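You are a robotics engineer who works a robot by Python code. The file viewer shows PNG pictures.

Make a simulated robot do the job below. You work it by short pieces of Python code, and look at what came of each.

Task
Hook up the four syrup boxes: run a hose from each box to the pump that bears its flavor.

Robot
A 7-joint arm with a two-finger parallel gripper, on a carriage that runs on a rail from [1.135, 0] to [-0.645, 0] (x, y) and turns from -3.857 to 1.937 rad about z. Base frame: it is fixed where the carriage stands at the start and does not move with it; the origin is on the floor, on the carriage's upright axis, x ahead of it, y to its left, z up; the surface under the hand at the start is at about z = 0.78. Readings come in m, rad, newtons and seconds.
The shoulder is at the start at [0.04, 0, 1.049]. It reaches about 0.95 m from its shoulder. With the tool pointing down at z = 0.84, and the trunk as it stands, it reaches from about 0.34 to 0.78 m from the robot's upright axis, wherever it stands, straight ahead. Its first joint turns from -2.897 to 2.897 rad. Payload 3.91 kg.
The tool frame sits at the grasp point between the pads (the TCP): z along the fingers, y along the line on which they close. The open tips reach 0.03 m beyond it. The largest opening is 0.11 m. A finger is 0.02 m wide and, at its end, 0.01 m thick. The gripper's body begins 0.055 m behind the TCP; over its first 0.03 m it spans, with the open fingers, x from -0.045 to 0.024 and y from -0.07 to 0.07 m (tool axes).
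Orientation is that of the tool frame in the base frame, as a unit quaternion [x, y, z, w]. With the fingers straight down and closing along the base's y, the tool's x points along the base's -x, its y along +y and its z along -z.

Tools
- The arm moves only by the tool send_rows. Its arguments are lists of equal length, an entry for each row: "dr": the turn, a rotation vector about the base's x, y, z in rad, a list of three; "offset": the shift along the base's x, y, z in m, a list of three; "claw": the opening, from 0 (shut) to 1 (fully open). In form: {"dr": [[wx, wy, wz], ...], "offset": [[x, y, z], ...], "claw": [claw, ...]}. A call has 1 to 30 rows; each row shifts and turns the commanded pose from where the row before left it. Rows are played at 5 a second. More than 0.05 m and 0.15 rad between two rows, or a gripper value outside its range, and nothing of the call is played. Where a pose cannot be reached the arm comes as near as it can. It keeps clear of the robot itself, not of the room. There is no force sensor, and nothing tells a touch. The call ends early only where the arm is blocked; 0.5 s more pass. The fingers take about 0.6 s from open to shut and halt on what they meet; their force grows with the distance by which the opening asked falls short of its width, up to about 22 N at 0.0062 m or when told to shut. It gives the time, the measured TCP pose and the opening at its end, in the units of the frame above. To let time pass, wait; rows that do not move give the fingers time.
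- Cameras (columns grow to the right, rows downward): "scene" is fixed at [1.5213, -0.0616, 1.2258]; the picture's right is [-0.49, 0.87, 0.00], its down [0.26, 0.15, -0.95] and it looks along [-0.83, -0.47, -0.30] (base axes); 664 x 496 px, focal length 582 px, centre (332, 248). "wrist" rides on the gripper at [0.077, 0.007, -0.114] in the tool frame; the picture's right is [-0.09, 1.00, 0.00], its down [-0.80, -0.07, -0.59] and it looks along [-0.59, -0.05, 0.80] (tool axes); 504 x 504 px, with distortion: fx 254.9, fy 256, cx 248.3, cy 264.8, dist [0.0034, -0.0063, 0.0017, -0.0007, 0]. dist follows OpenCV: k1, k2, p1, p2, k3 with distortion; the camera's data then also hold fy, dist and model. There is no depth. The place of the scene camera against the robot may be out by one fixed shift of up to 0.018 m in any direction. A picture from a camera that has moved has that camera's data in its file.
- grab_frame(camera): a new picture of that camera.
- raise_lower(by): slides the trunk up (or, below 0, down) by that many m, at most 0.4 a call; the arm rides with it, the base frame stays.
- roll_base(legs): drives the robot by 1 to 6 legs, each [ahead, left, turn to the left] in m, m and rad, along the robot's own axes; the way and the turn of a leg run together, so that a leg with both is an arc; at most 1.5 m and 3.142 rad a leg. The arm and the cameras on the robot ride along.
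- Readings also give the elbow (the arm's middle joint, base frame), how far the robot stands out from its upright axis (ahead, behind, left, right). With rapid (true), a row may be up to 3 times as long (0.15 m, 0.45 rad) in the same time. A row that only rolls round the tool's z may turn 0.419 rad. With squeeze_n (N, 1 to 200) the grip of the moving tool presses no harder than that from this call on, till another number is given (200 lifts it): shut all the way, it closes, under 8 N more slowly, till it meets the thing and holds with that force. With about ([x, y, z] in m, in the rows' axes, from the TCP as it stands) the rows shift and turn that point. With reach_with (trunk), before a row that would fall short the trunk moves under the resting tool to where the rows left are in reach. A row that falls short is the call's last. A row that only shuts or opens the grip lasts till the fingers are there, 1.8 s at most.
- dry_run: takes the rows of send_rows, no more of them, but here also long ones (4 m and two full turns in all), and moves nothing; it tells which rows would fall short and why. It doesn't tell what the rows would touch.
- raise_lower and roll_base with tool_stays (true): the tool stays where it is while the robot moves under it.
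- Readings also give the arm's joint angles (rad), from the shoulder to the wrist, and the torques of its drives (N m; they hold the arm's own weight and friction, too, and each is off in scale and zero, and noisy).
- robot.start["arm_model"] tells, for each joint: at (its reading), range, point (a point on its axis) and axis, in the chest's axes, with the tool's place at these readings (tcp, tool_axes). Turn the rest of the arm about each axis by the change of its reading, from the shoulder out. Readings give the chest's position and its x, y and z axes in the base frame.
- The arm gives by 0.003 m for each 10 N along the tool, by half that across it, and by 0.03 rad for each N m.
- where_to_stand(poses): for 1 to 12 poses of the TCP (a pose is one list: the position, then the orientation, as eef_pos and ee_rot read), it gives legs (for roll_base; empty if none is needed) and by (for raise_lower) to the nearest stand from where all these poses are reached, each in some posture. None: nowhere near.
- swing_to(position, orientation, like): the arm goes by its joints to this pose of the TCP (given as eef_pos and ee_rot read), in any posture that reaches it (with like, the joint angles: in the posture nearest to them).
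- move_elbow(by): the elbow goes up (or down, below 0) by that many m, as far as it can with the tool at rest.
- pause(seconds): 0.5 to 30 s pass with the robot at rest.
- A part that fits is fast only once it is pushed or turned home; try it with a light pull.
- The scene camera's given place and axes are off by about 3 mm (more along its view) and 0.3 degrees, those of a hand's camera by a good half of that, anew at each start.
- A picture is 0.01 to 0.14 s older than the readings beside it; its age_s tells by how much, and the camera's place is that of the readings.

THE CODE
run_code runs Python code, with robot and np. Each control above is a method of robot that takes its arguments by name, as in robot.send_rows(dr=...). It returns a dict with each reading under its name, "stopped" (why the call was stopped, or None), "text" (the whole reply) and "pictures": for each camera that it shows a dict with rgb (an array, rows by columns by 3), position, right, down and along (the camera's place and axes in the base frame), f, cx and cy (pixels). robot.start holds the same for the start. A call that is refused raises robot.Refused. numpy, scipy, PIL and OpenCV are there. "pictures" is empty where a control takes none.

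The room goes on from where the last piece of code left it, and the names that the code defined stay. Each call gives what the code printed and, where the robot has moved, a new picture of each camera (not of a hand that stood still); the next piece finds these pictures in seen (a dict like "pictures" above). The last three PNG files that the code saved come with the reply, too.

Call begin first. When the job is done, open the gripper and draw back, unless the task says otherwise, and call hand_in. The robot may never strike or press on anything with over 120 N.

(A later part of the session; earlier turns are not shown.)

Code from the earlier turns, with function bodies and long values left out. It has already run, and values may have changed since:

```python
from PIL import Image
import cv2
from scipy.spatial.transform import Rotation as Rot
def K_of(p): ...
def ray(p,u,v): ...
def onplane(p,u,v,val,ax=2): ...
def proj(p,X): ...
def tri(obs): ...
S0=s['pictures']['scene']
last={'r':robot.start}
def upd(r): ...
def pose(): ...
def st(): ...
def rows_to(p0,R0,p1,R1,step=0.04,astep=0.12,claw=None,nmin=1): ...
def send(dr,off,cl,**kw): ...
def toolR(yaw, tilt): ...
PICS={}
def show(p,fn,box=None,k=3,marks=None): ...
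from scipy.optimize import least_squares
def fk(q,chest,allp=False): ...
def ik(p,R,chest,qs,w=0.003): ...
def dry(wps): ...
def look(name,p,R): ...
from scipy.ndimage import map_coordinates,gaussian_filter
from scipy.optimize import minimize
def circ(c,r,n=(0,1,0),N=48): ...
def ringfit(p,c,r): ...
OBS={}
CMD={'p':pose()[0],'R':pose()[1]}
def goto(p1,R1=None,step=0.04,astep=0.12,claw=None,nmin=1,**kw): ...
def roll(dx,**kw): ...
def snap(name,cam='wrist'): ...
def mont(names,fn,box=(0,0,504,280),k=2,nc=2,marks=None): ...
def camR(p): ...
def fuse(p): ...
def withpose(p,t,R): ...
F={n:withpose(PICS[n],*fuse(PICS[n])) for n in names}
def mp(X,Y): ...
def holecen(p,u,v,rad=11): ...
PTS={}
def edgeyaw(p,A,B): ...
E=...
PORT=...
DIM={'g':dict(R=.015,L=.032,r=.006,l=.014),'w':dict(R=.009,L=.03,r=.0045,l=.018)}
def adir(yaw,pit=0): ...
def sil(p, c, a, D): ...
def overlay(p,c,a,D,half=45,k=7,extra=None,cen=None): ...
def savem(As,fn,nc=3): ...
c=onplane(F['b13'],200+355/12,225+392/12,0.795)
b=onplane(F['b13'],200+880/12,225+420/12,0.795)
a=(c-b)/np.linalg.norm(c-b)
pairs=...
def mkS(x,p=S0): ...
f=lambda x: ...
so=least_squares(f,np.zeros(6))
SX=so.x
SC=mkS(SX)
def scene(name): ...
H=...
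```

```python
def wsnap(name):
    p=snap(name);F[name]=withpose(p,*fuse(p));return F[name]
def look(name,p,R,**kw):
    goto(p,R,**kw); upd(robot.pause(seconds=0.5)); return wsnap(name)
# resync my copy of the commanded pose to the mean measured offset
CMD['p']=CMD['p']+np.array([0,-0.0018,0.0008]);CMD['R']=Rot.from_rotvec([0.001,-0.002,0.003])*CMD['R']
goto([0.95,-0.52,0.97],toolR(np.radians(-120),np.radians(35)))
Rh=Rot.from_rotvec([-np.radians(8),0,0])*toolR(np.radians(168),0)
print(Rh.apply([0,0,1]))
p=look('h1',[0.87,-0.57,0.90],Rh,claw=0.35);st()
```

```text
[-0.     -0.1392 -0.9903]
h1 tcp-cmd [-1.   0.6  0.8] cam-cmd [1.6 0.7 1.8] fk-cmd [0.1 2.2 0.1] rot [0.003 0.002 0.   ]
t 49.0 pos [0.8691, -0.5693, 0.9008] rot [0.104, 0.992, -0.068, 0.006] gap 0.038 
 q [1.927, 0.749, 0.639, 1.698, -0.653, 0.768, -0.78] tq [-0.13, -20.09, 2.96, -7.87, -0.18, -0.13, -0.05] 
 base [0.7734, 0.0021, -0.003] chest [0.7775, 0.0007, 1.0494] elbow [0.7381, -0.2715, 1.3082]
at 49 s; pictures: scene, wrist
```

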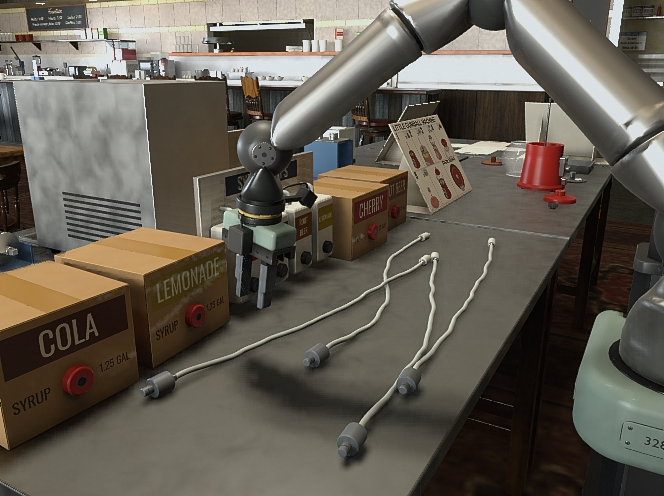

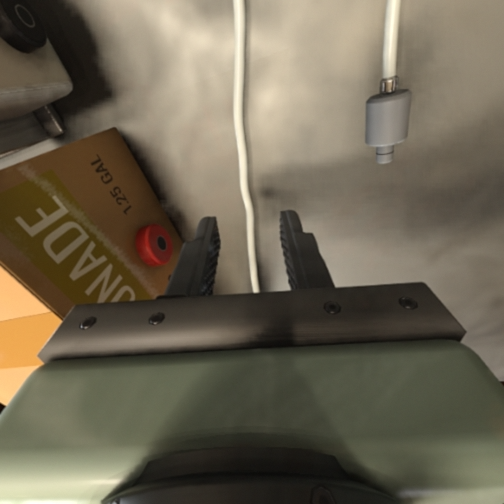

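```python
p=F['h1']
for uv in [(238,110),(244,185),(250,215),(252,255),(256,288)]: print(onplane(p,*uv,.784))
print('gB',onplane(p,385.5,160,.794),onplane(p,389,80,.794),'lem hole',proj(p,PTS['Blem']))
def tipmarks(p,gap=None):
    t,R=p['T'];g=(p['gap'] if gap is None else gap)/2
    return proj(p,[t+R.apply([x,s*(g+y),z]) for s in(1,-1) for x,y,z in[(.01,0,.03),(.01,.01,.03),(-.01,0,.03),(.01,0,0),(-.01,0,0)]])
A=show(p,'/tmp/x.jpg',box=(140,190,360,300),k=8,marks=tipmarks(p));B=show(F['b13'],'/tmp/x.jpg',box=(140,190,360,300),k=8,marks=tipmarks(F['b13']))
savem([A,B],'o.png',1)
```

```text
[ 0.8129 -0.576   0.784 ]
[ 0.8713 -0.5897  0.784 ]
[ 0.9019 -0.5932  0.784 ]
[ 0.9497 -0.6053  0.784 ]
[ 0.9991 -0.6148  0.784 ]
gB [ 0.8762 -0.4728  0.794 ] [ 0.8238 -0.4711  0.794 ] lem hole [160.2461 243.9816]
at 49 s; pictures: o.png
```

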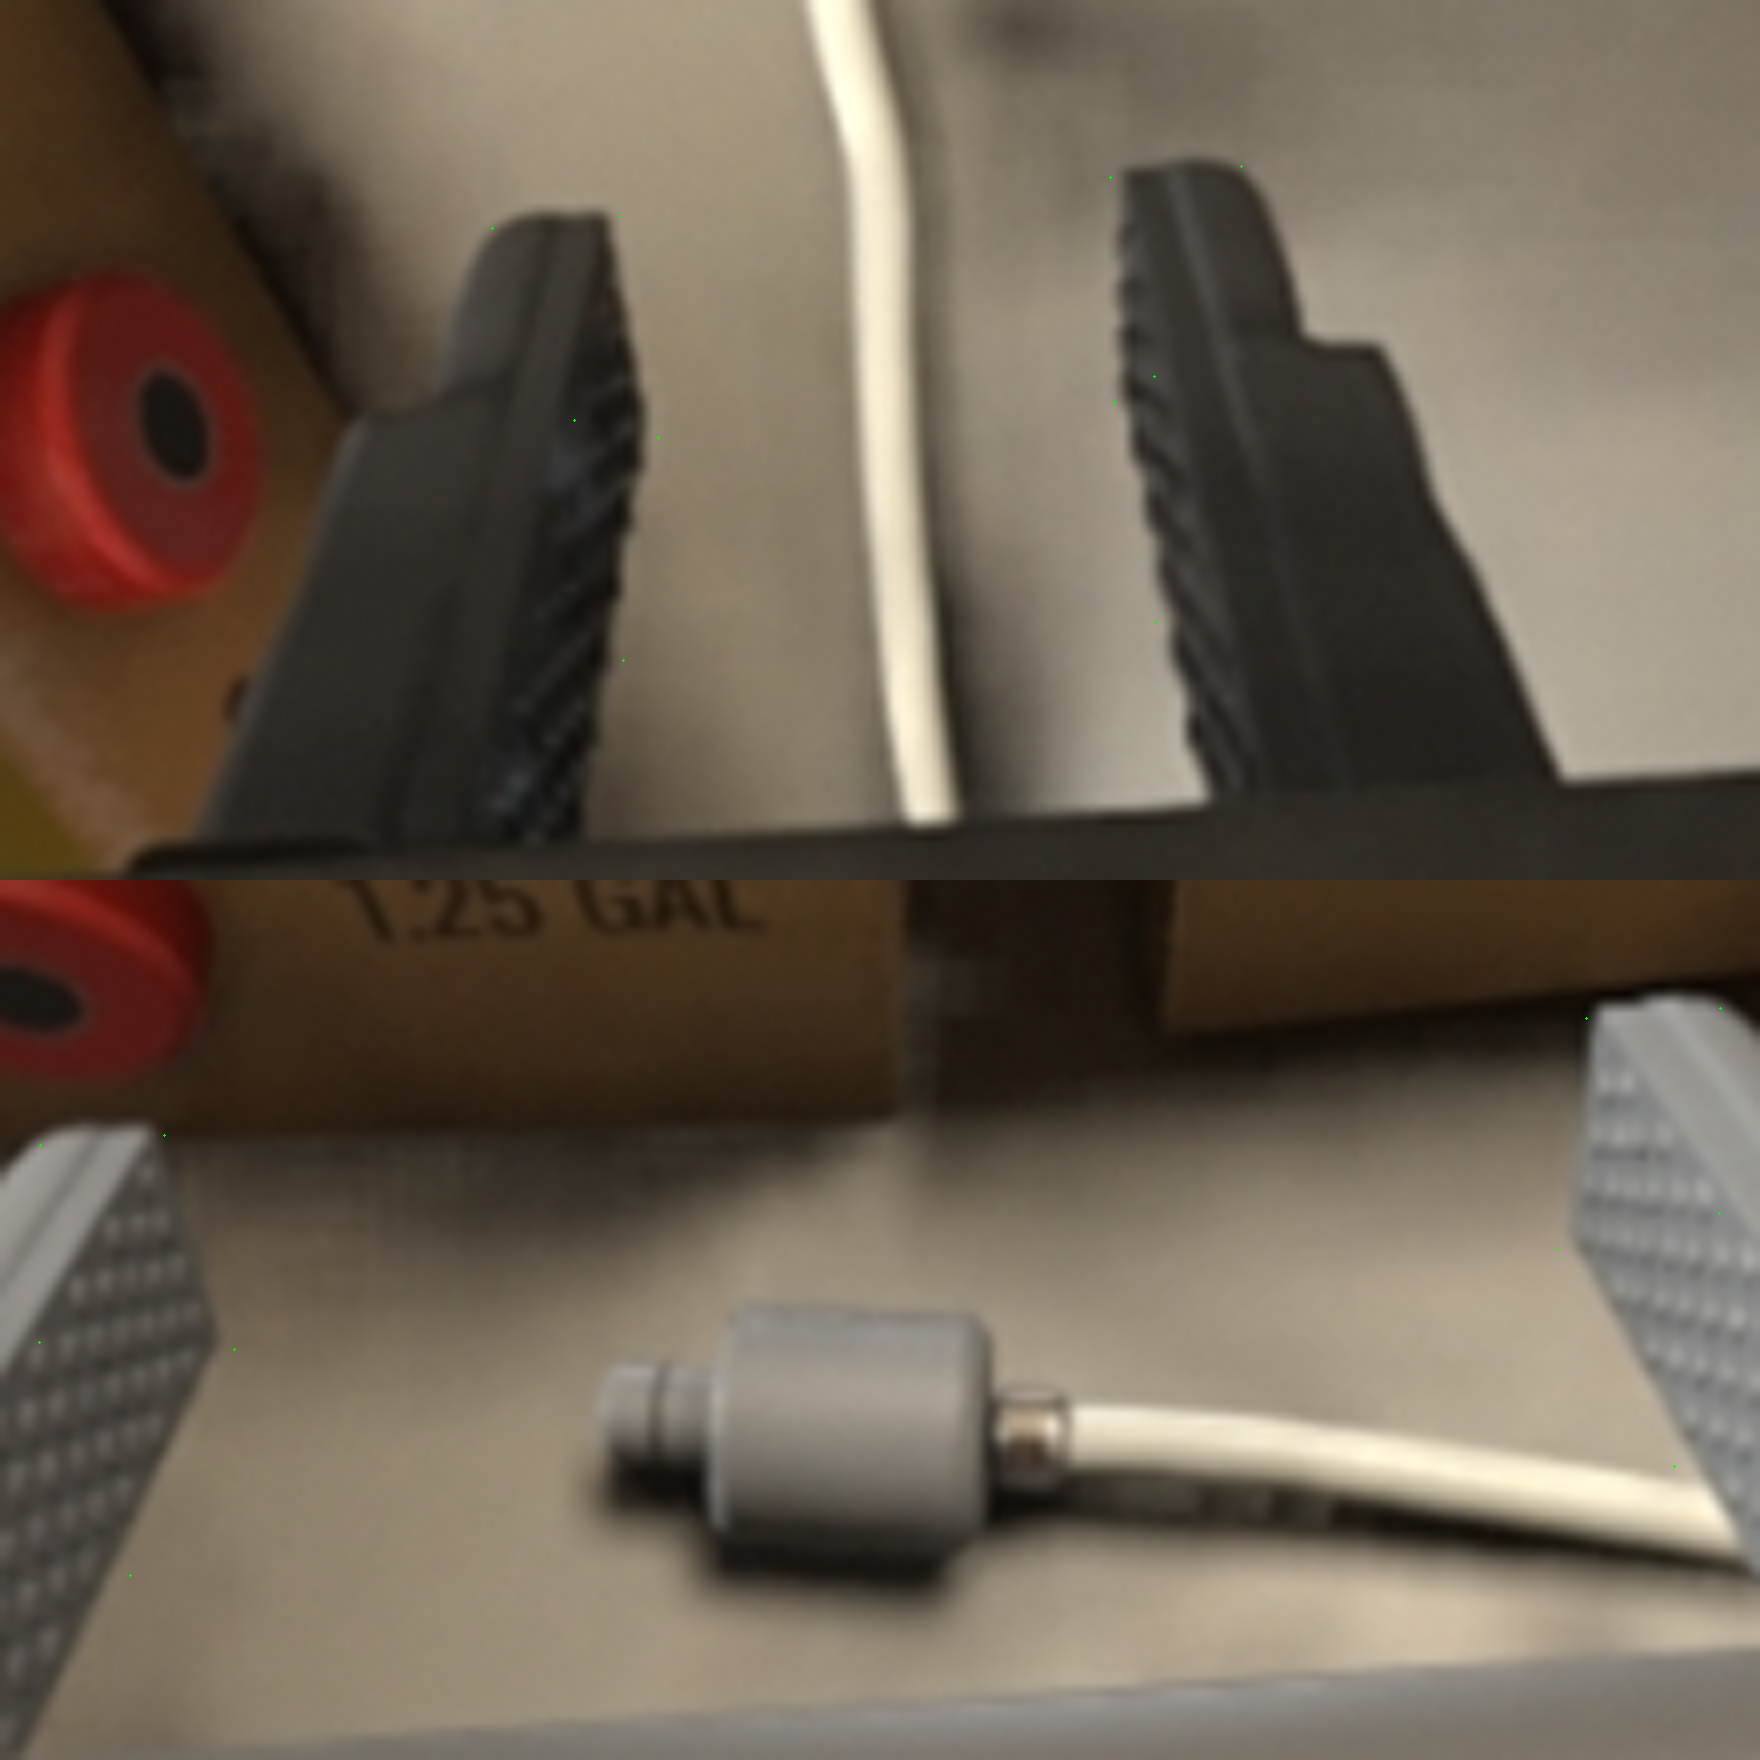

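```python
Rh=toolR(np.radians(171),0)
goto([0.868,-0.589,0.86],Rh,claw=0.22)
p=look('h2',[0.868,-0.589,0.825],Rh,step=0.015)
print([onplane(p,*uv,.784) for uv in [(250,240)]])
show(p,'o.png',box=(100,100,400,320),k=4);
```

```text
h2 tcp-cmd [-0.5  0.6 -0.5] cam-cmd [1.4 0.9 1.4] fk-cmd [0.5 1.5 0.5] rot [-0.    -0.006 -0.001]
[array([ 0.8839, -0.5908,  0.784 ])]
at 51 s; pictures: scene, wrist, o.png
```

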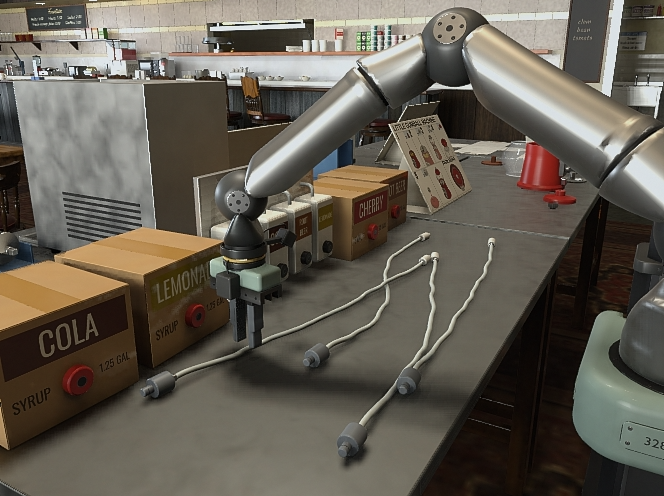

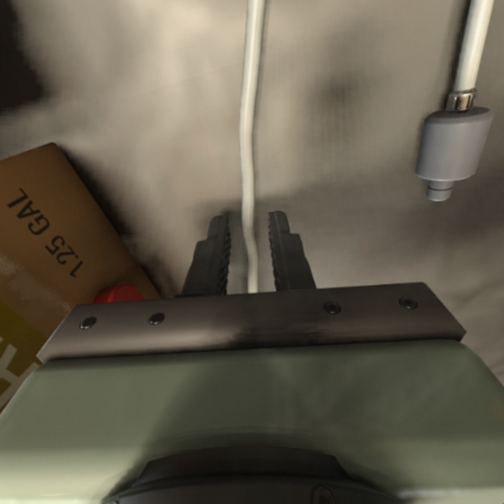

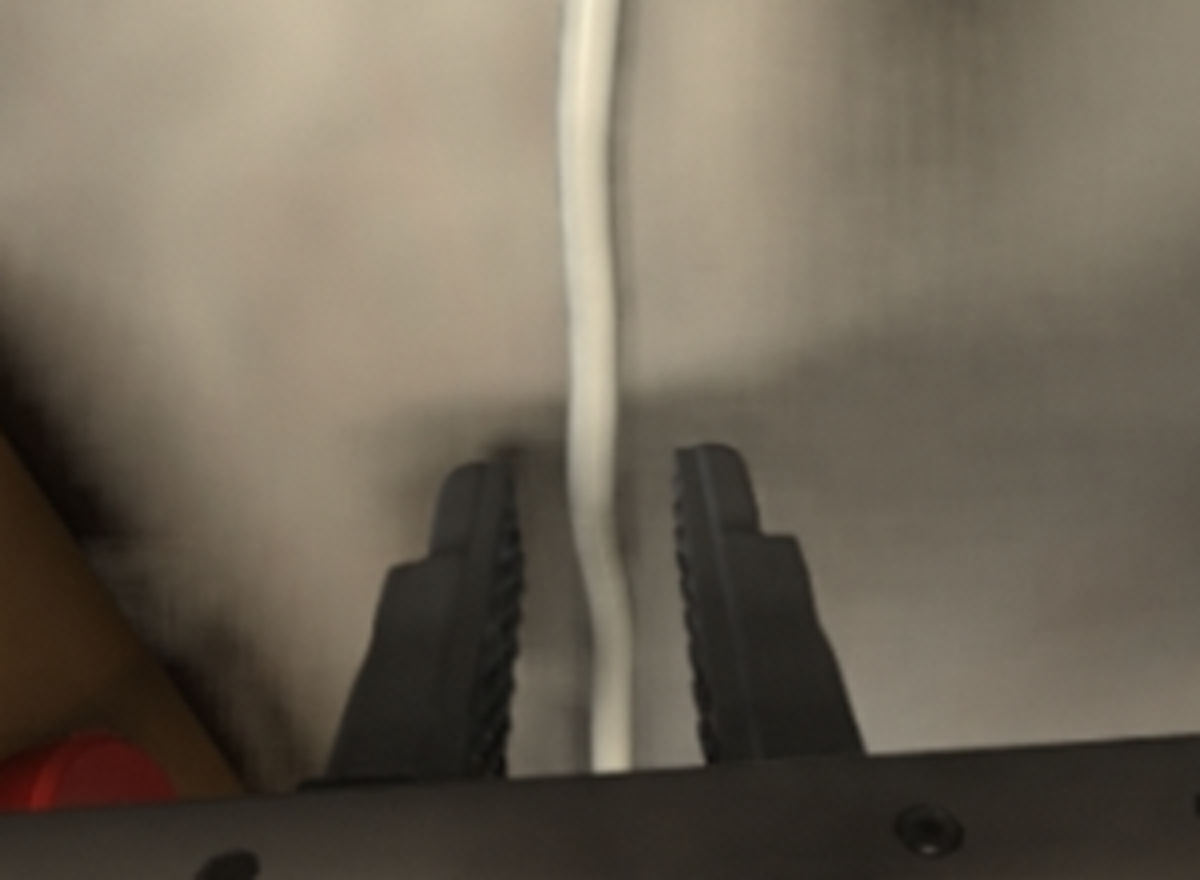

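```python
def grip(c,n=None,rows=1):
    kw={} if n is None else dict(squeeze_n=n)
    r=send([[0,0,0]]*rows,[[0,0,0]]*rows,[c]*rows,**kw);print('gap',r['finger_gap']);return r
goto([0.868,-0.589,0.8115],step=0.005);st()
grip(0,8)
goto([0.868,-0.585,0.84],step=0.01)
goto([0.845,-0.52,0.84],toolR(np.radians(155),0),step=0.012);st()
```

```text
t 52.2 pos [0.8675, -0.5883, 0.8122] rot [0.078, 0.997, 0.0, 0.003] gap 0.0241 
 q [1.878, 0.997, 0.609, 1.508, -0.681, 0.857, -0.873] tq [-0.43, -22.83, 3.23, -6.84, -0.17, -0.08, -0.02] 
 base [0.7734, 0.0021, -0.003] chest [0.7775, 0.0006, 1.049] elbow [0.7348, -0.3267, 1.229]
gap 0.0068
t 56.5 pos [0.8443, -0.5197, 0.8403] rot [0.217, 0.976, 0.002, -0.001] gap 0.0068 
 q [1.937, 0.794, 0.565, 1.792, -0.606, 0.74, -0.609] tq [0.12, -20.02, 2.54, -6.7, -0.13, 0.11, -0.09] 
 base [0.7734, 0.0021, -0.003] chest [0.7777, 0.0001, 1.0463] elbow [0.732, -0.2851, 1.2896]
at 57 s; pictures: scene, wrist
```

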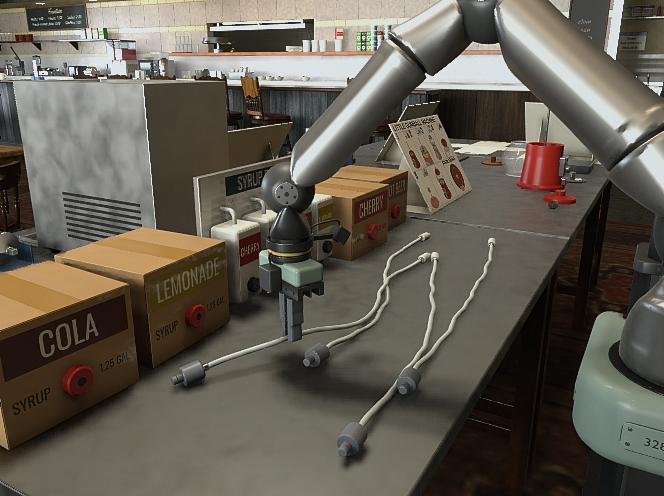

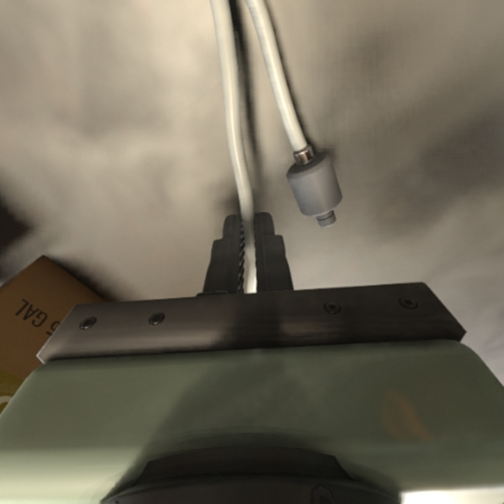

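```python
goto([0.845,-0.52,0.814],step=0.008)
grip(0.2)
goto([0.845,-0.52,0.86],step=0.015)
goto([0.88,-0.48,1.02],claw=0.5)
p=scene('sc');show(p,'o.png',box=(100,300,400,440),k=5)
for ch in [1.135,1.0]:
  for zc in [1.049,0.9]:
    c=np.array([ch,0,zc]);qs=np.array([1.7,0.8,0,1.9,1.5,0.6,1.5])
    q,e=ik(np.array([0.985,-0.575,0.812]),toolR(np.radians(-25),np.radians(45)),c,qs);print(ch,zc,q.round(2),round(e,4))
    q,e=ik(np.array([1.118,-0.62,0.848]),toolR(np.radians(-93.5),np.radians(45)),c,q);print('   ',q.round(2),round(e,4))
```

```text
gap 0.0218
1.135 1.049 [ 2.06  1.04 -0.1   1.41  1.02  1.11  0.78] 0.0
    [ 2.25  0.92  0.74  1.94  0.7  -0.51  2.01] 0.0002
1.135 0.9 [ 2.04  0.79 -0.15  1.43  0.94  1.26  0.97] 0.0001
    [ 1.86  0.46  0.23  1.92  1.33 -0.06  1.73] 0.0004
1.0 1.049 [ 1.92  0.93 -0.    1.66  1.16  0.88  0.73] 0.0
    [ 1.85  0.86  0.59  1.92  0.85 -0.59  2.19] 0.0002
1.0 0.9 [ 1.87  0.65 -0.07  1.68  1.02  1.03  1.  ] 0.0
    [ 1.39  0.46 -0.    1.9   1.61 -0.17  1.7 ] 0.0001
at 62 s; pictures: scene, wrist, o.png
```

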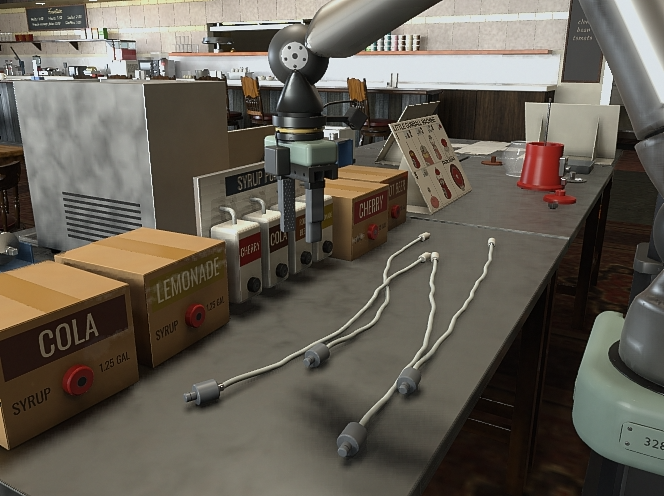

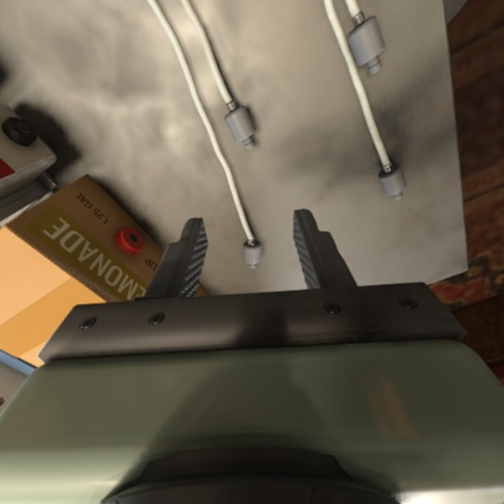

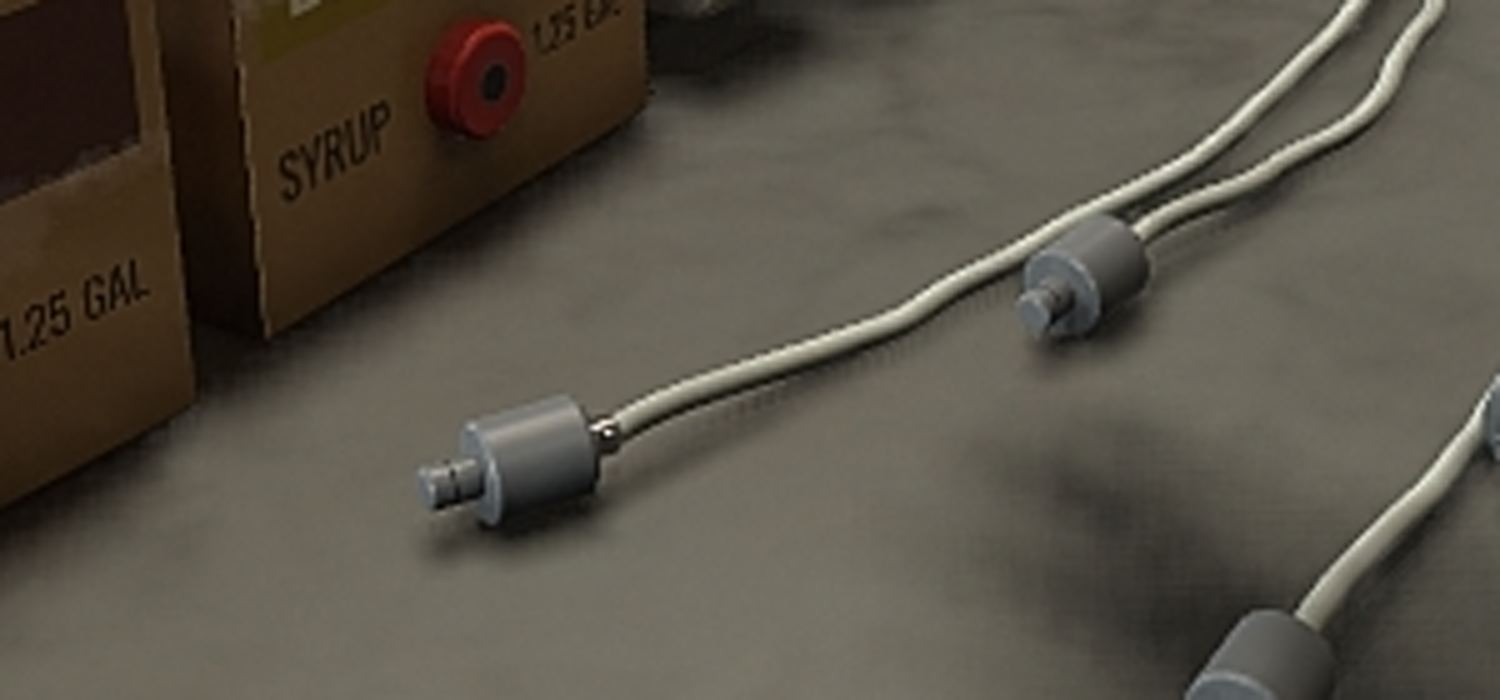

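```python
p=PICS['sc']
tip=onplane(p,100+428/5-.4,300+487/5-.4,.794);fer=onplane(p,100+608/5-.4,300+436/5-.4,.794);d=tip-fer;yaw=np.arctan2(d[1],d[0]);print(tip,fer,np.degrees(yaw))
goto([0.75,-0.48,1.02],toolR(np.radians(90),0))
roll(0.345);st()
goto([1.03,-0.5,1.0],toolR(np.radians(10),np.radians(15)))
TILT=np.radians(45)
GR={'g':(0.017,0.022),'w':(0.012,0.030)}   # distance behind the front face, tool z of that point
def grasp_pose(c,yaw,kind):
    R=toolR(yaw,TILT);b,z=GR[kind];return c-adir(yaw)*b-R.apply([0,0,z]),R
c=tip-adir(yaw)*.015;gp,gR=grasp_pose(c,yaw,'g');print(gp)
p=look('gA0',gp+[0,0,0.06],gR);st()
savem([overlay(p,c,adir(yaw),DIM['g'],half=60,k=8)],'o.png')
```

```text
[ 1.0362 -0.5638  0.794 ] [ 0.9924 -0.539   0.794 ] -29.51703407697229
t 66.6 pos [1.0952, -0.4802, 1.0214] rot [0.707, 0.707, -0.001, 0.001] gap 0.0548 
 q [2.105, 0.375, 0.492, 1.819, -0.208, 0.997, 0.04] tq [0.0, -15.56, 1.14, -9.3, -0.1, -0.01, -0.04] 
 base [1.124, -0.0027, -0.003] chest [1.121, -0.0005, 1.0464] elbow [1.09, -0.1563, 1.3849]
[ 0.9948 -0.5404  0.8096]
gA0 tcp-cmd [1. 1. 0.] cam-cmd [0.9 1.6 0.4] fk-cmd [ 0.5  1.9 -0.2] rot [0.001 0.    0.001]
t 72.0 pos [0.9959, -0.5393, 0.8696] rot [0.894, -0.235, 0.37, 0.097] gap 0.0548 
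 q [2.337, 0.845, 0.288, 1.674, 0.787, 0.866, 0.929] tq [-0.12, -22.42, 1.93, -7.08, 0.45, 0.43, -0.03] 
 base [1.1231, 0.0015, 0.0] chest [1.121, -0.0001, 1.0486] elbow [0.9543, -0.2304, 1.2736]
at 72 s; pictures: scene, wrist, o.png
```

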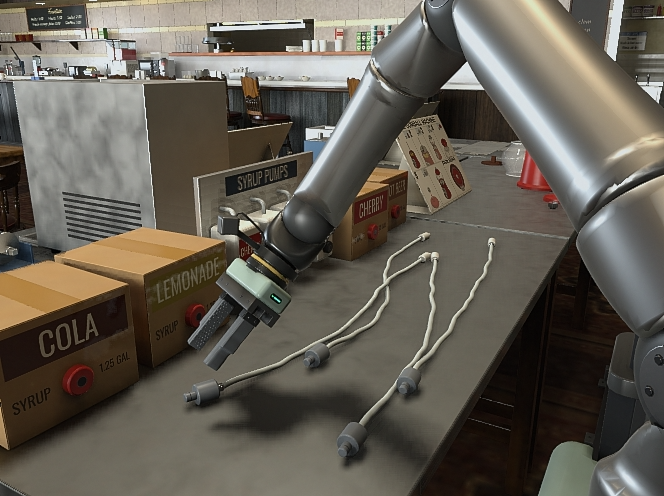

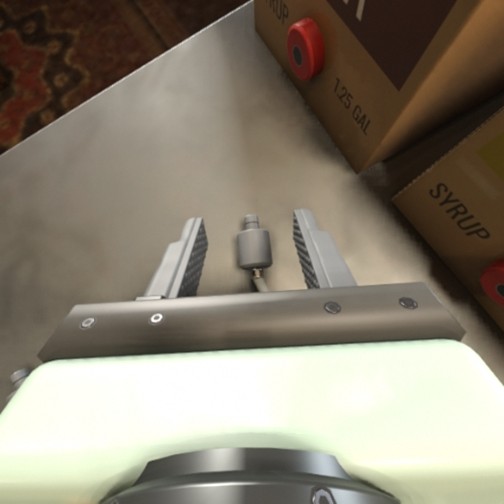

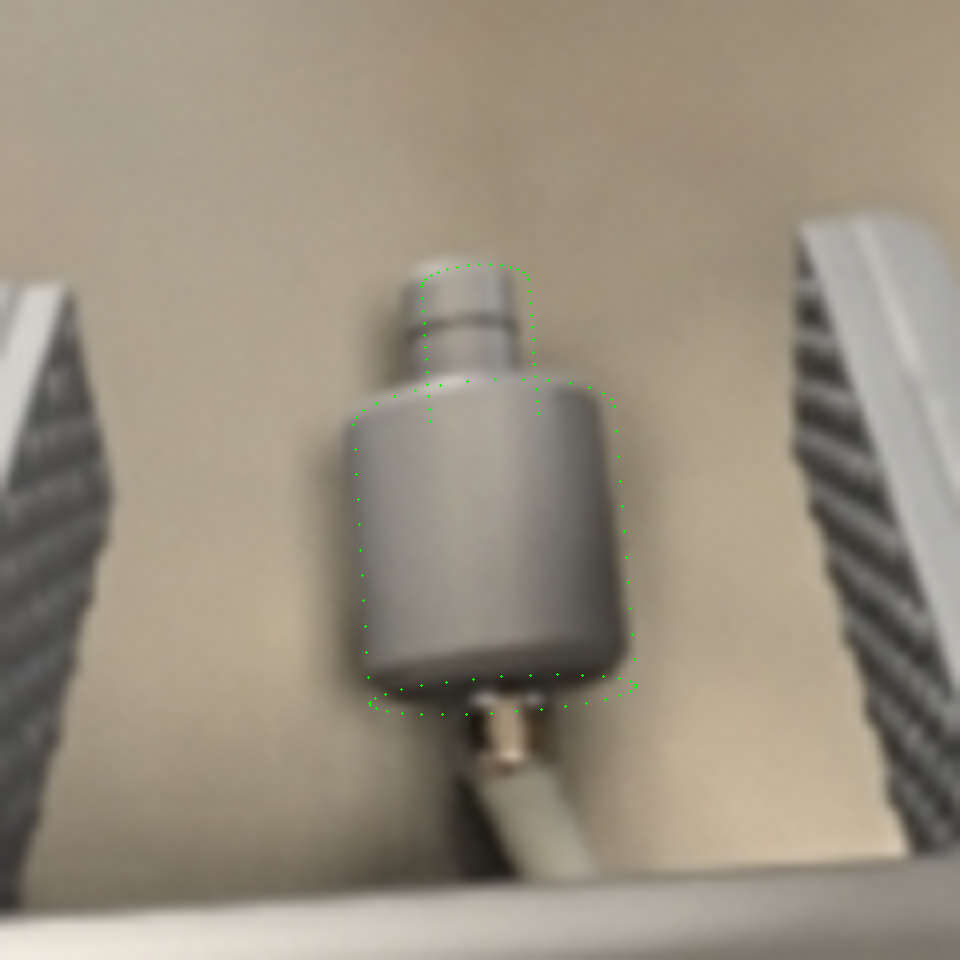

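```python
def edgepts(p,c,a,D,ch=0.0015):
    o=p['position'];segs=[]
    v=o-c;v=v-a*(v@a);d=np.linalg.norm(v);v/=d;w=np.cross(a,v)
    for s0,s1,r,wt in [(-D['L']+2*ch,-2*ch,D['R'],1),(0.005,D['l']-2*ch,D['r'],1)]:
        ph=np.arccos(r/d)
        for sg in(1,-1): segs.append(c+np.outer(np.linspace(s0,s1,14 if r==D['R'] else 8),a)+r*(np.cos(ph)*v+sg*np.sin(ph)*w))
    t=np.linspace(-.9,.9,8)
    segs.append(c+a*(D['l']-.0005)+(D['r']-.0005)*(np.outer(np.cos(t),v)+np.outer(np.sin(t),w)))
    t=np.linspace(-1.1,1.1,12)
    segs.append(c-a*.0005+(D['R']-.0005)*(np.outer(np.cos(t),v)+np.outer(np.sin(t),w)))
    return segs
def escore(p,segs,h=.8):
    if 'sm' not in p: p['sm']=[gaussian_filter(np.sqrt(p['rgb'][...,i].astype(float)),.6) for i in range(3)]
    tot=0
    for sg in segs:
        uv=proj(p,sg);t=np.gradient(uv,axis=0);t/=np.linalg.norm(t,axis=1)[:,None];n=t[:,::-1]*[1,-1]
        g=np.array([map_coordinates(im,(uv+h*n).T[::-1],order=1)-map_coordinates(im,(uv-h*n).T[::-1],order=1) for im in p['sm']])
        tot+=np.sqrt(np.linalg.norm(g,axis=0)+.02).sum()
    return tot
def fitplug(p,c,yaw,kind,rng=.003,yr=.12):
    D=DIM[kind];a0=adir(yaw);b0=np.cross([0,0,1],a0)
    mk=lambda x:(c+a0*x[0]*1e-3+b0*x[1]*1e-3,yaw+x[2]*.03)
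    f=lambda x:-escore(p,edgepts(p,mk(x)[0],adir(mk(x)[1]),D))
    r=rng*1e3;g=sorted([(f((i,j,k)),i,j,k) for i in np.arange(-r,r+.1,1.) for j in np.arange(-r,r+.1,1.) for k in np.arange(-yr/.03,yr/.03+.1,2)])
    so=min([minimize(f,x[1:],method='Nelder-Mead',options=dict(xatol=.02,fatol=.01,initial_simplex=np.array(x[1:])+np.vstack([np.zeros(3),np.eye(3)*.6]))) for x in g[:3]],key=lambda s:s.fun)
    c2,y2=mk(so.x);print('fit',c2,np.degrees(y2).round(1),'moved',so.x.round(1));return c2,y2
c,yaw=fitplug(F['gA0'],c,yaw,'g')
A=overlay(F['gA0'],c,adir(yaw),DIM['g'],half=45,k=8)
gp,gR=grasp_pose(c,yaw,'g')
CMD['p']=CMD['p']+[0.0006,0.0012,0.0002]
p=look('gA1',gp+[0,0,0.015],gR,step=.015,claw=0.42)
c,yaw=fitplug(p,c,yaw,'g')
savem([A,overlay(p,c,adir(yaw),DIM['g'],half=45,k=8)],'o.png')
```

```text
fit [ 1.0251 -0.5562  0.794 ] -30.3 moved [ 1.6  1.1 -0.5]
gA1 tcp-cmd [0.9 0.  0.9] cam-cmd [-0.2 -1.   0.8] fk-cmd [ 0.6 -0.8 -0.5] rot [ 0.001  0.001 -0.   ]
fit [ 1.0248 -0.5567  0.794 ] -27.1 moved [ 0.  -0.5  1.9]
at 74 s; pictures: scene, wrist, o.png
```

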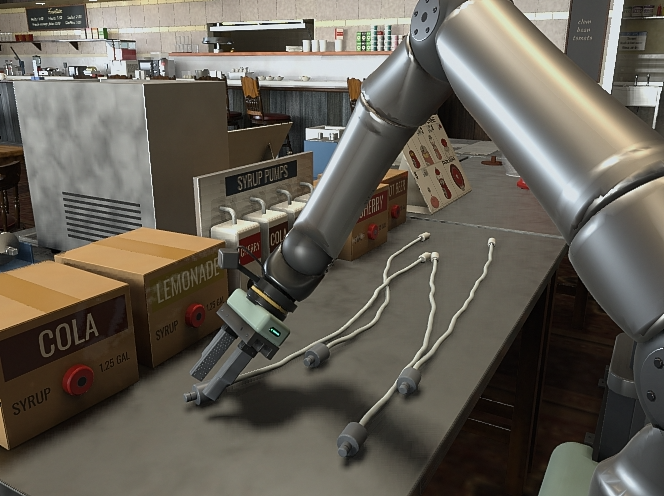

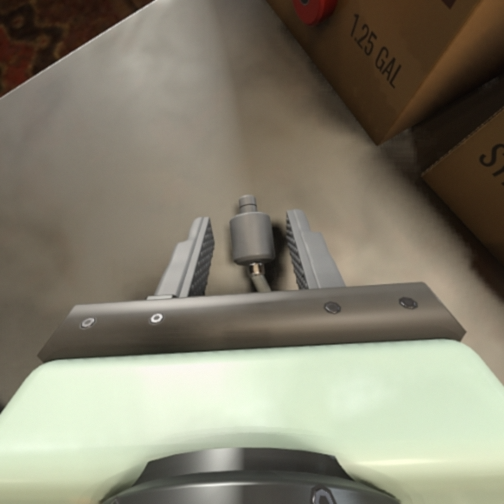

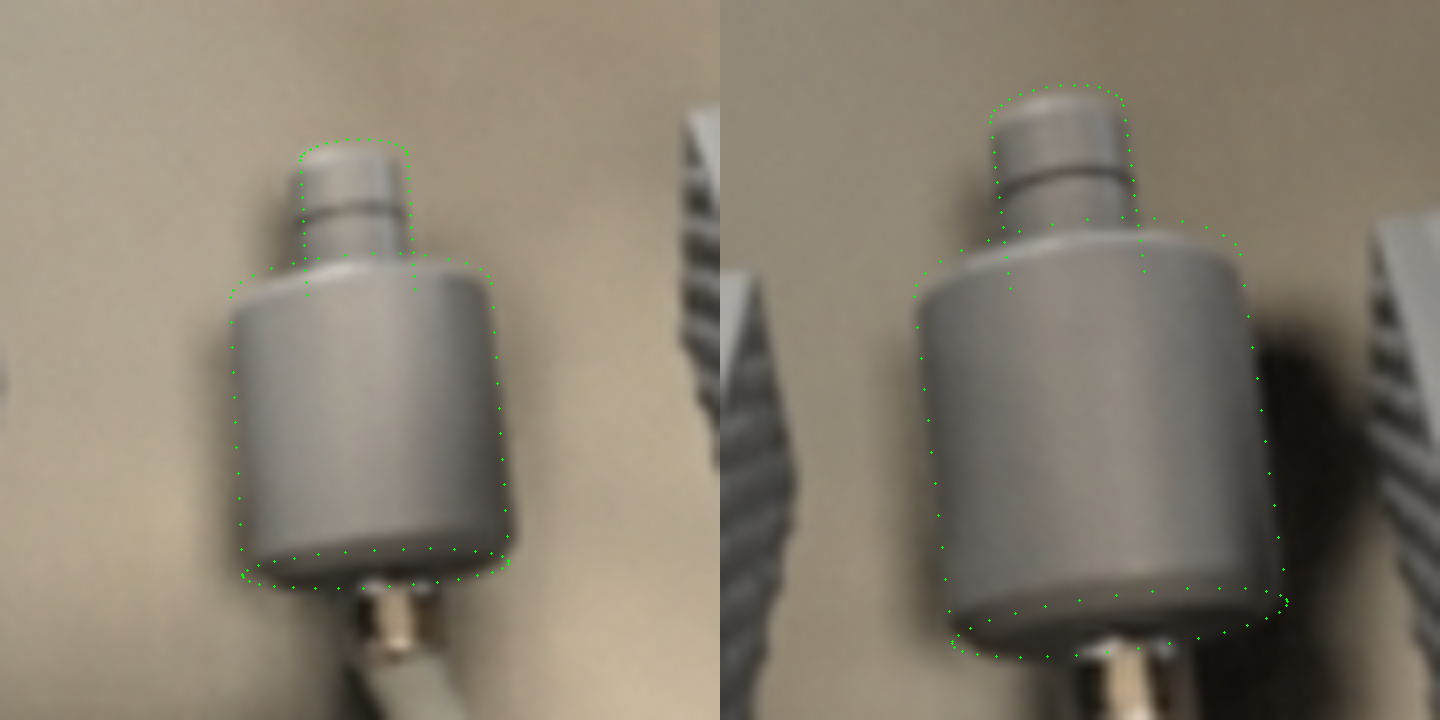

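```python
GR['g']=(0.0165,0.0235)
gp,gR=grasp_pose(c,np.radians(-28),'g')
p=look('gA2',gp,gR,step=.005)
grip(0,200,2);upd(robot.pause(seconds=.5));p3=wsnap('gA3');s3=scene('sA3')
goto(gp+[0,0,0.04],step=.01);upd(robot.pause(seconds=.5));p4=wsnap('gA4');s4=scene('sA4')
c3,y3=fitplug(p3,c,np.radians(-28),'g')
t,R=p3['T'];HC=R.inv().apply(c3-t);HA=R.inv().apply(adir(y3));print(HC,HA)
def held(p): 
    t,R=p['T'];return t+R.apply(HC),R.apply(HA)
savem([overlay(q,*held(w),DIM['g'],half=h,k=k) for q,w,h,k in[(p,p3,45,8),(p3,p3,45,8),(p4,p4,45,8),(s3,p3,36,10),(s4,p4,36,10)]],'o.png',nc=3)
a=cv2.imread('o.png');cv2.imwrite('o.png',cv2.resize(a,None,fx=.9,fy=.9,interpolation=cv2.INTER_AREA))
P,yw=PORT['Bcola'];yw=np.radians(yw);Ri=toolR(yw,TILT)
r=dry([(P-adir(yw)*.06-Ri.apply(HC),Ri),(P-Ri.apply(HC),Ri)])
```

```text
gA2 tcp-cmd [ 2.2 -1.3  0.4] cam-cmd [ 0.9 -1.3  1.3] fk-cmd [ 0.5 -1.   0.5] rot [-0.001 -0.002 -0.006]
gap 0.0267
gA3 tcp-cmd [ 2.  -1.4  0.4] cam-cmd [ 0.3 -1.   1.2] fk-cmd [ 1.4 -1.3  0.5] rot [0.    0.001 0.003]
gA4 tcp-cmd [ 0.7 -0.7 -0.7] cam-cmd [ 0.1 -1.4  0. ] fk-cmd [-0.7 -0.8 -0.6] rot [0.    0.001 0.003]
fit [ 1.0253 -0.5577  0.794 ] -27.6 moved [ 0.9 -0.7  0.2]
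[0.0105 0.0004 0.0351] [ 0.7064 -0.0032  0.7078]
every row is in reach
at 78 s; pictures: scene, wrist, o.png
```

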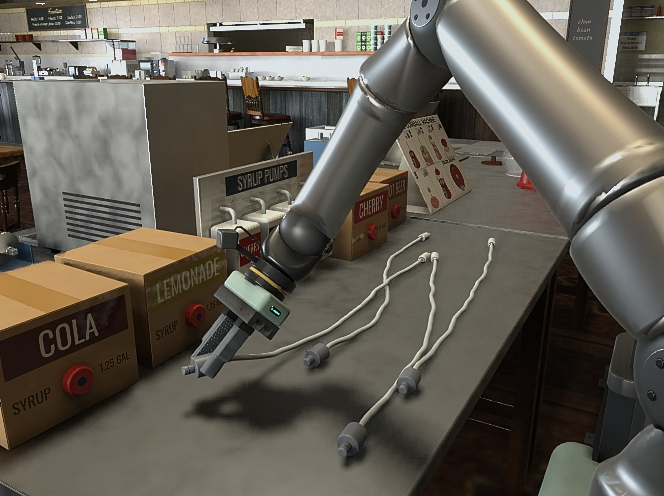

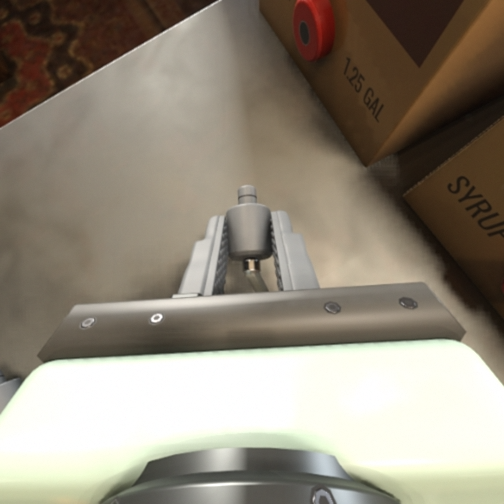

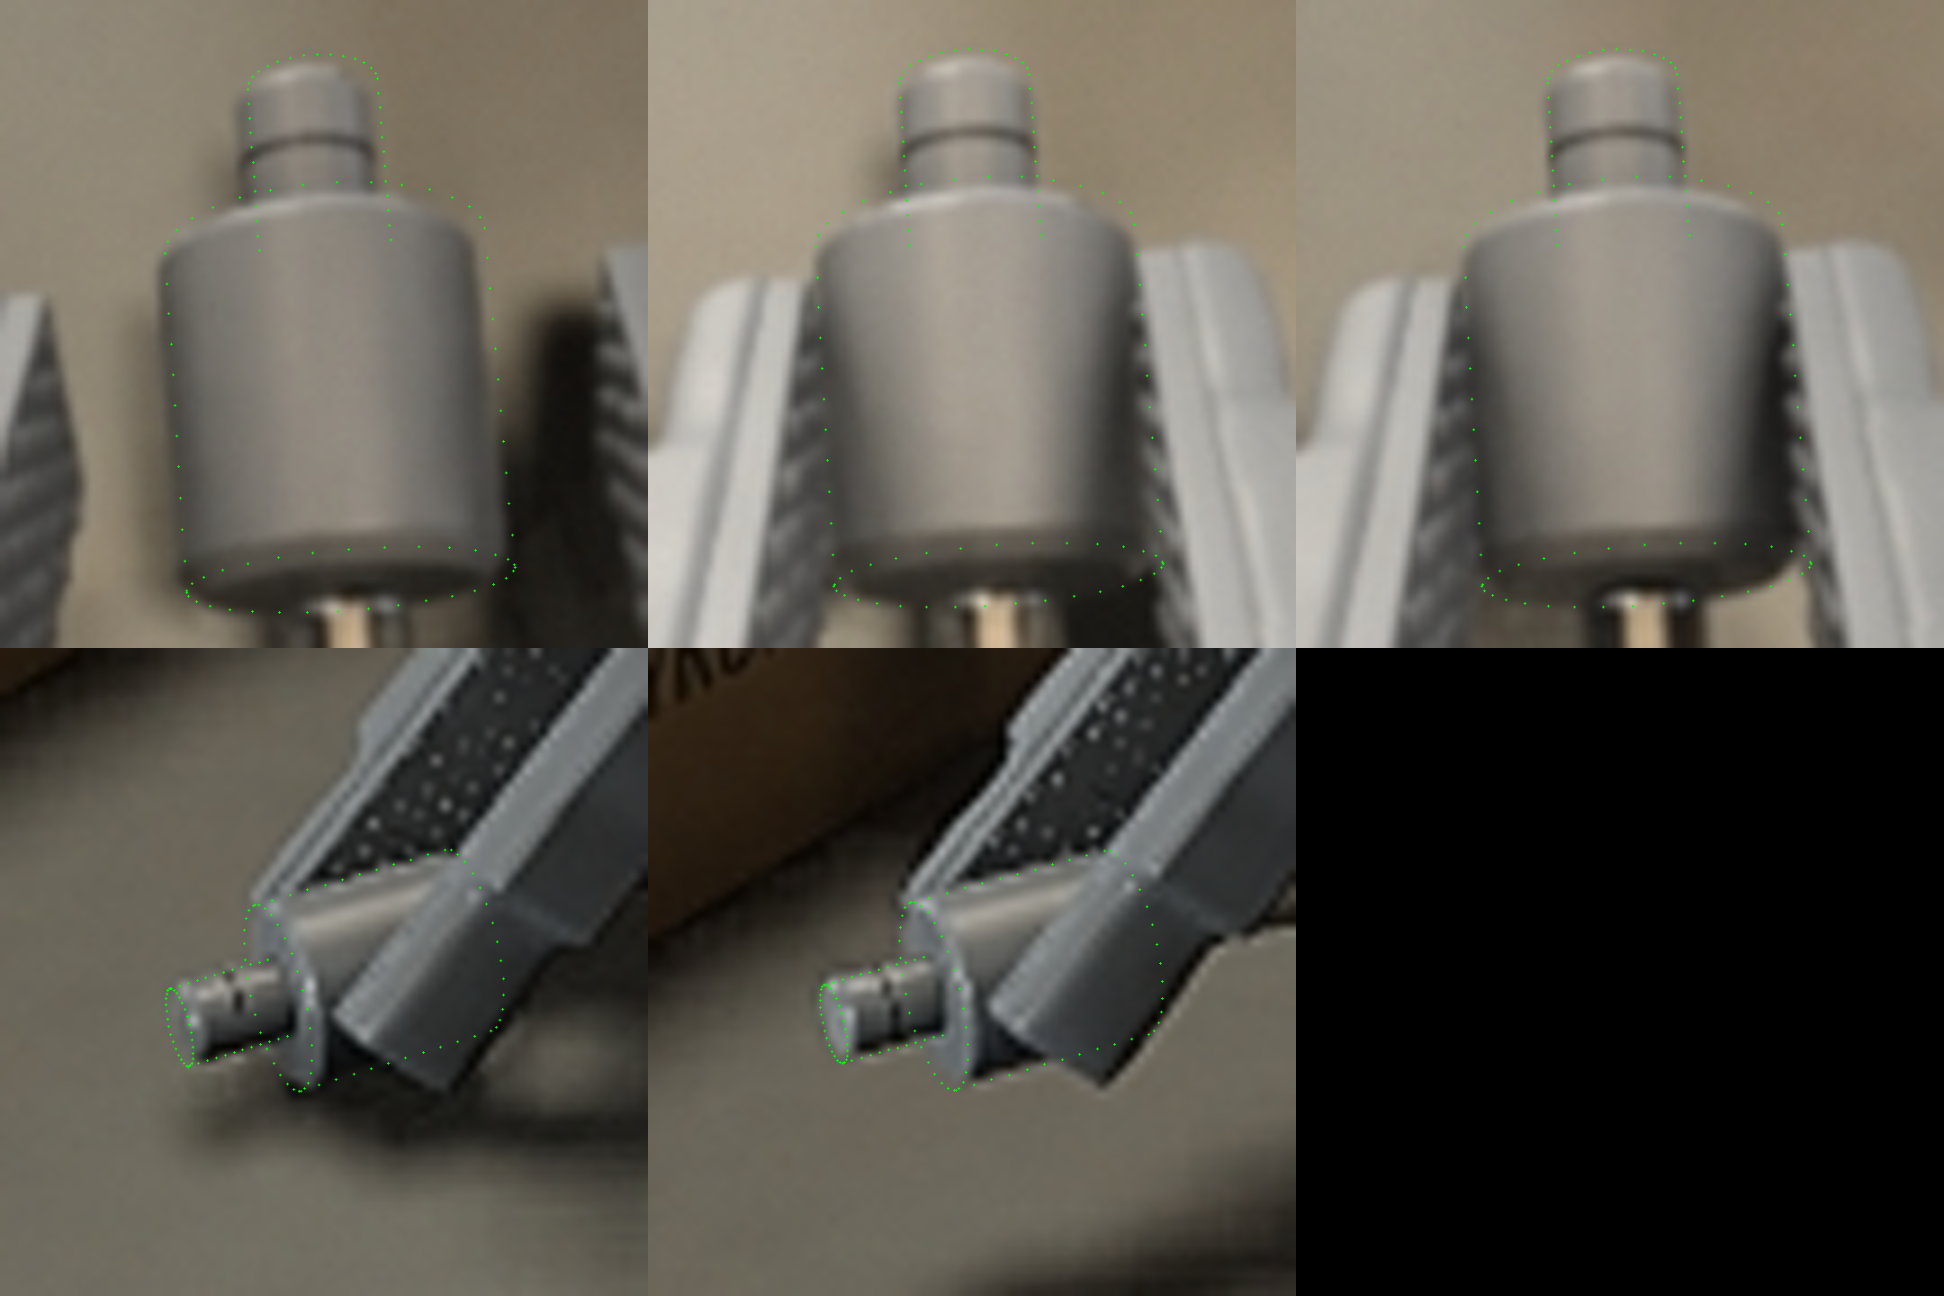

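```python
HC=HC-HA*0.0007
def inspose(key,gap,dx=0,dz=0):
    P,yw=PORT[key];yw=np.radians(yw);Ri=toolR(yw,TILT);a=adir(yw);b=np.cross([0,0,1],a)
    return P-a*gap+b*dx+[0,0,dz]-Ri.apply(HC),Ri
def chk(key,name,kind,hole=None):
    upd(robot.pause(seconds=.5));w=wsnap(name);s=scene('S'+name);P,yw=PORT[key];a=adir(np.radians(yw));c,ax=held(w);b=np.cross([0,0,1],a)
    tip=c+ax*DIM[kind]['l']
    print('face gap mm',((P-c)@a*1e3).round(1),'tip left/up mm',((tip-P)@b*1e3).round(1),((tip-P)[2]*1e3).round(1),'axis err',np.degrees([ax@b,ax[2]]).round(1),'tq',last['r']['joint torques'])
    ex=[circ(P,0.0065 if kind=='g' else .0048,a,24),circ(P,.02 if kind=='g' else .014,a,48)]
    savem([overlay(w,c,ax,DIM[kind],half=60,k=8,extra=ex,cen=(248,195)),overlay(s,c,ax,DIM[kind],half=40,k=12,extra=ex,cen=proj(s,P-a*.015))],'o.png')
    return w,s
goto(*inspose('Bcola',0.07,dz=.005),step=.015,astep=.1);st()
goto(*inspose('Bcola',0.032),step=.01)
w,s=chk('Bcola','iA0','g');st()
```

```text
t 81.4 pos [1.1248, -0.5604, 0.8556] rot [-0.633, 0.674, -0.261, -0.277] gap 0.0267 
 q [1.374, 0.677, -0.309, 2.147, 2.857, 0.464, 0.403] tq [0.2, -18.38, -1.99, -5.46, 0.13, 0.65, -0.09] 
 base [1.123, 0.0015, 0.0] chest [1.1213, -0.0005, 1.0477] elbow [1.2005, -0.2622, 1.3223]
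iA0 tcp-cmd [ 1.2 -2.1  0.4] cam-cmd [ 1.3 -1.1  0.3] fk-cmd [ 1.1 -2.   0.5] rot [ 0.004 -0.004  0.001]
face gap mm 30.4 tip left/up mm 1.4 0.2 axis err [ 0.2 -0.3] tq [-0.12, -20.4, -2.01, -6.28, 0.13, 0.68, -0.05]
t 83.4 pos [1.1212, -0.5989, 0.8494] rot [-0.633, 0.674, -0.262, -0.276] gap 0.0267 
 q [1.339, 0.75, -0.365, 2.019, 2.738, 0.419, 0.564] tq [-0.12, -20.4, -2.01, -6.28, 0.13, 0.68, -0.05] 
 base [1.1231, 0.0015, 0.0] chest [1.1212, -0.0005, 1.0472] elbow [1.2137, -0.2824, 1.303]
at 83 s; pictures: scene, wrist, o.png
```

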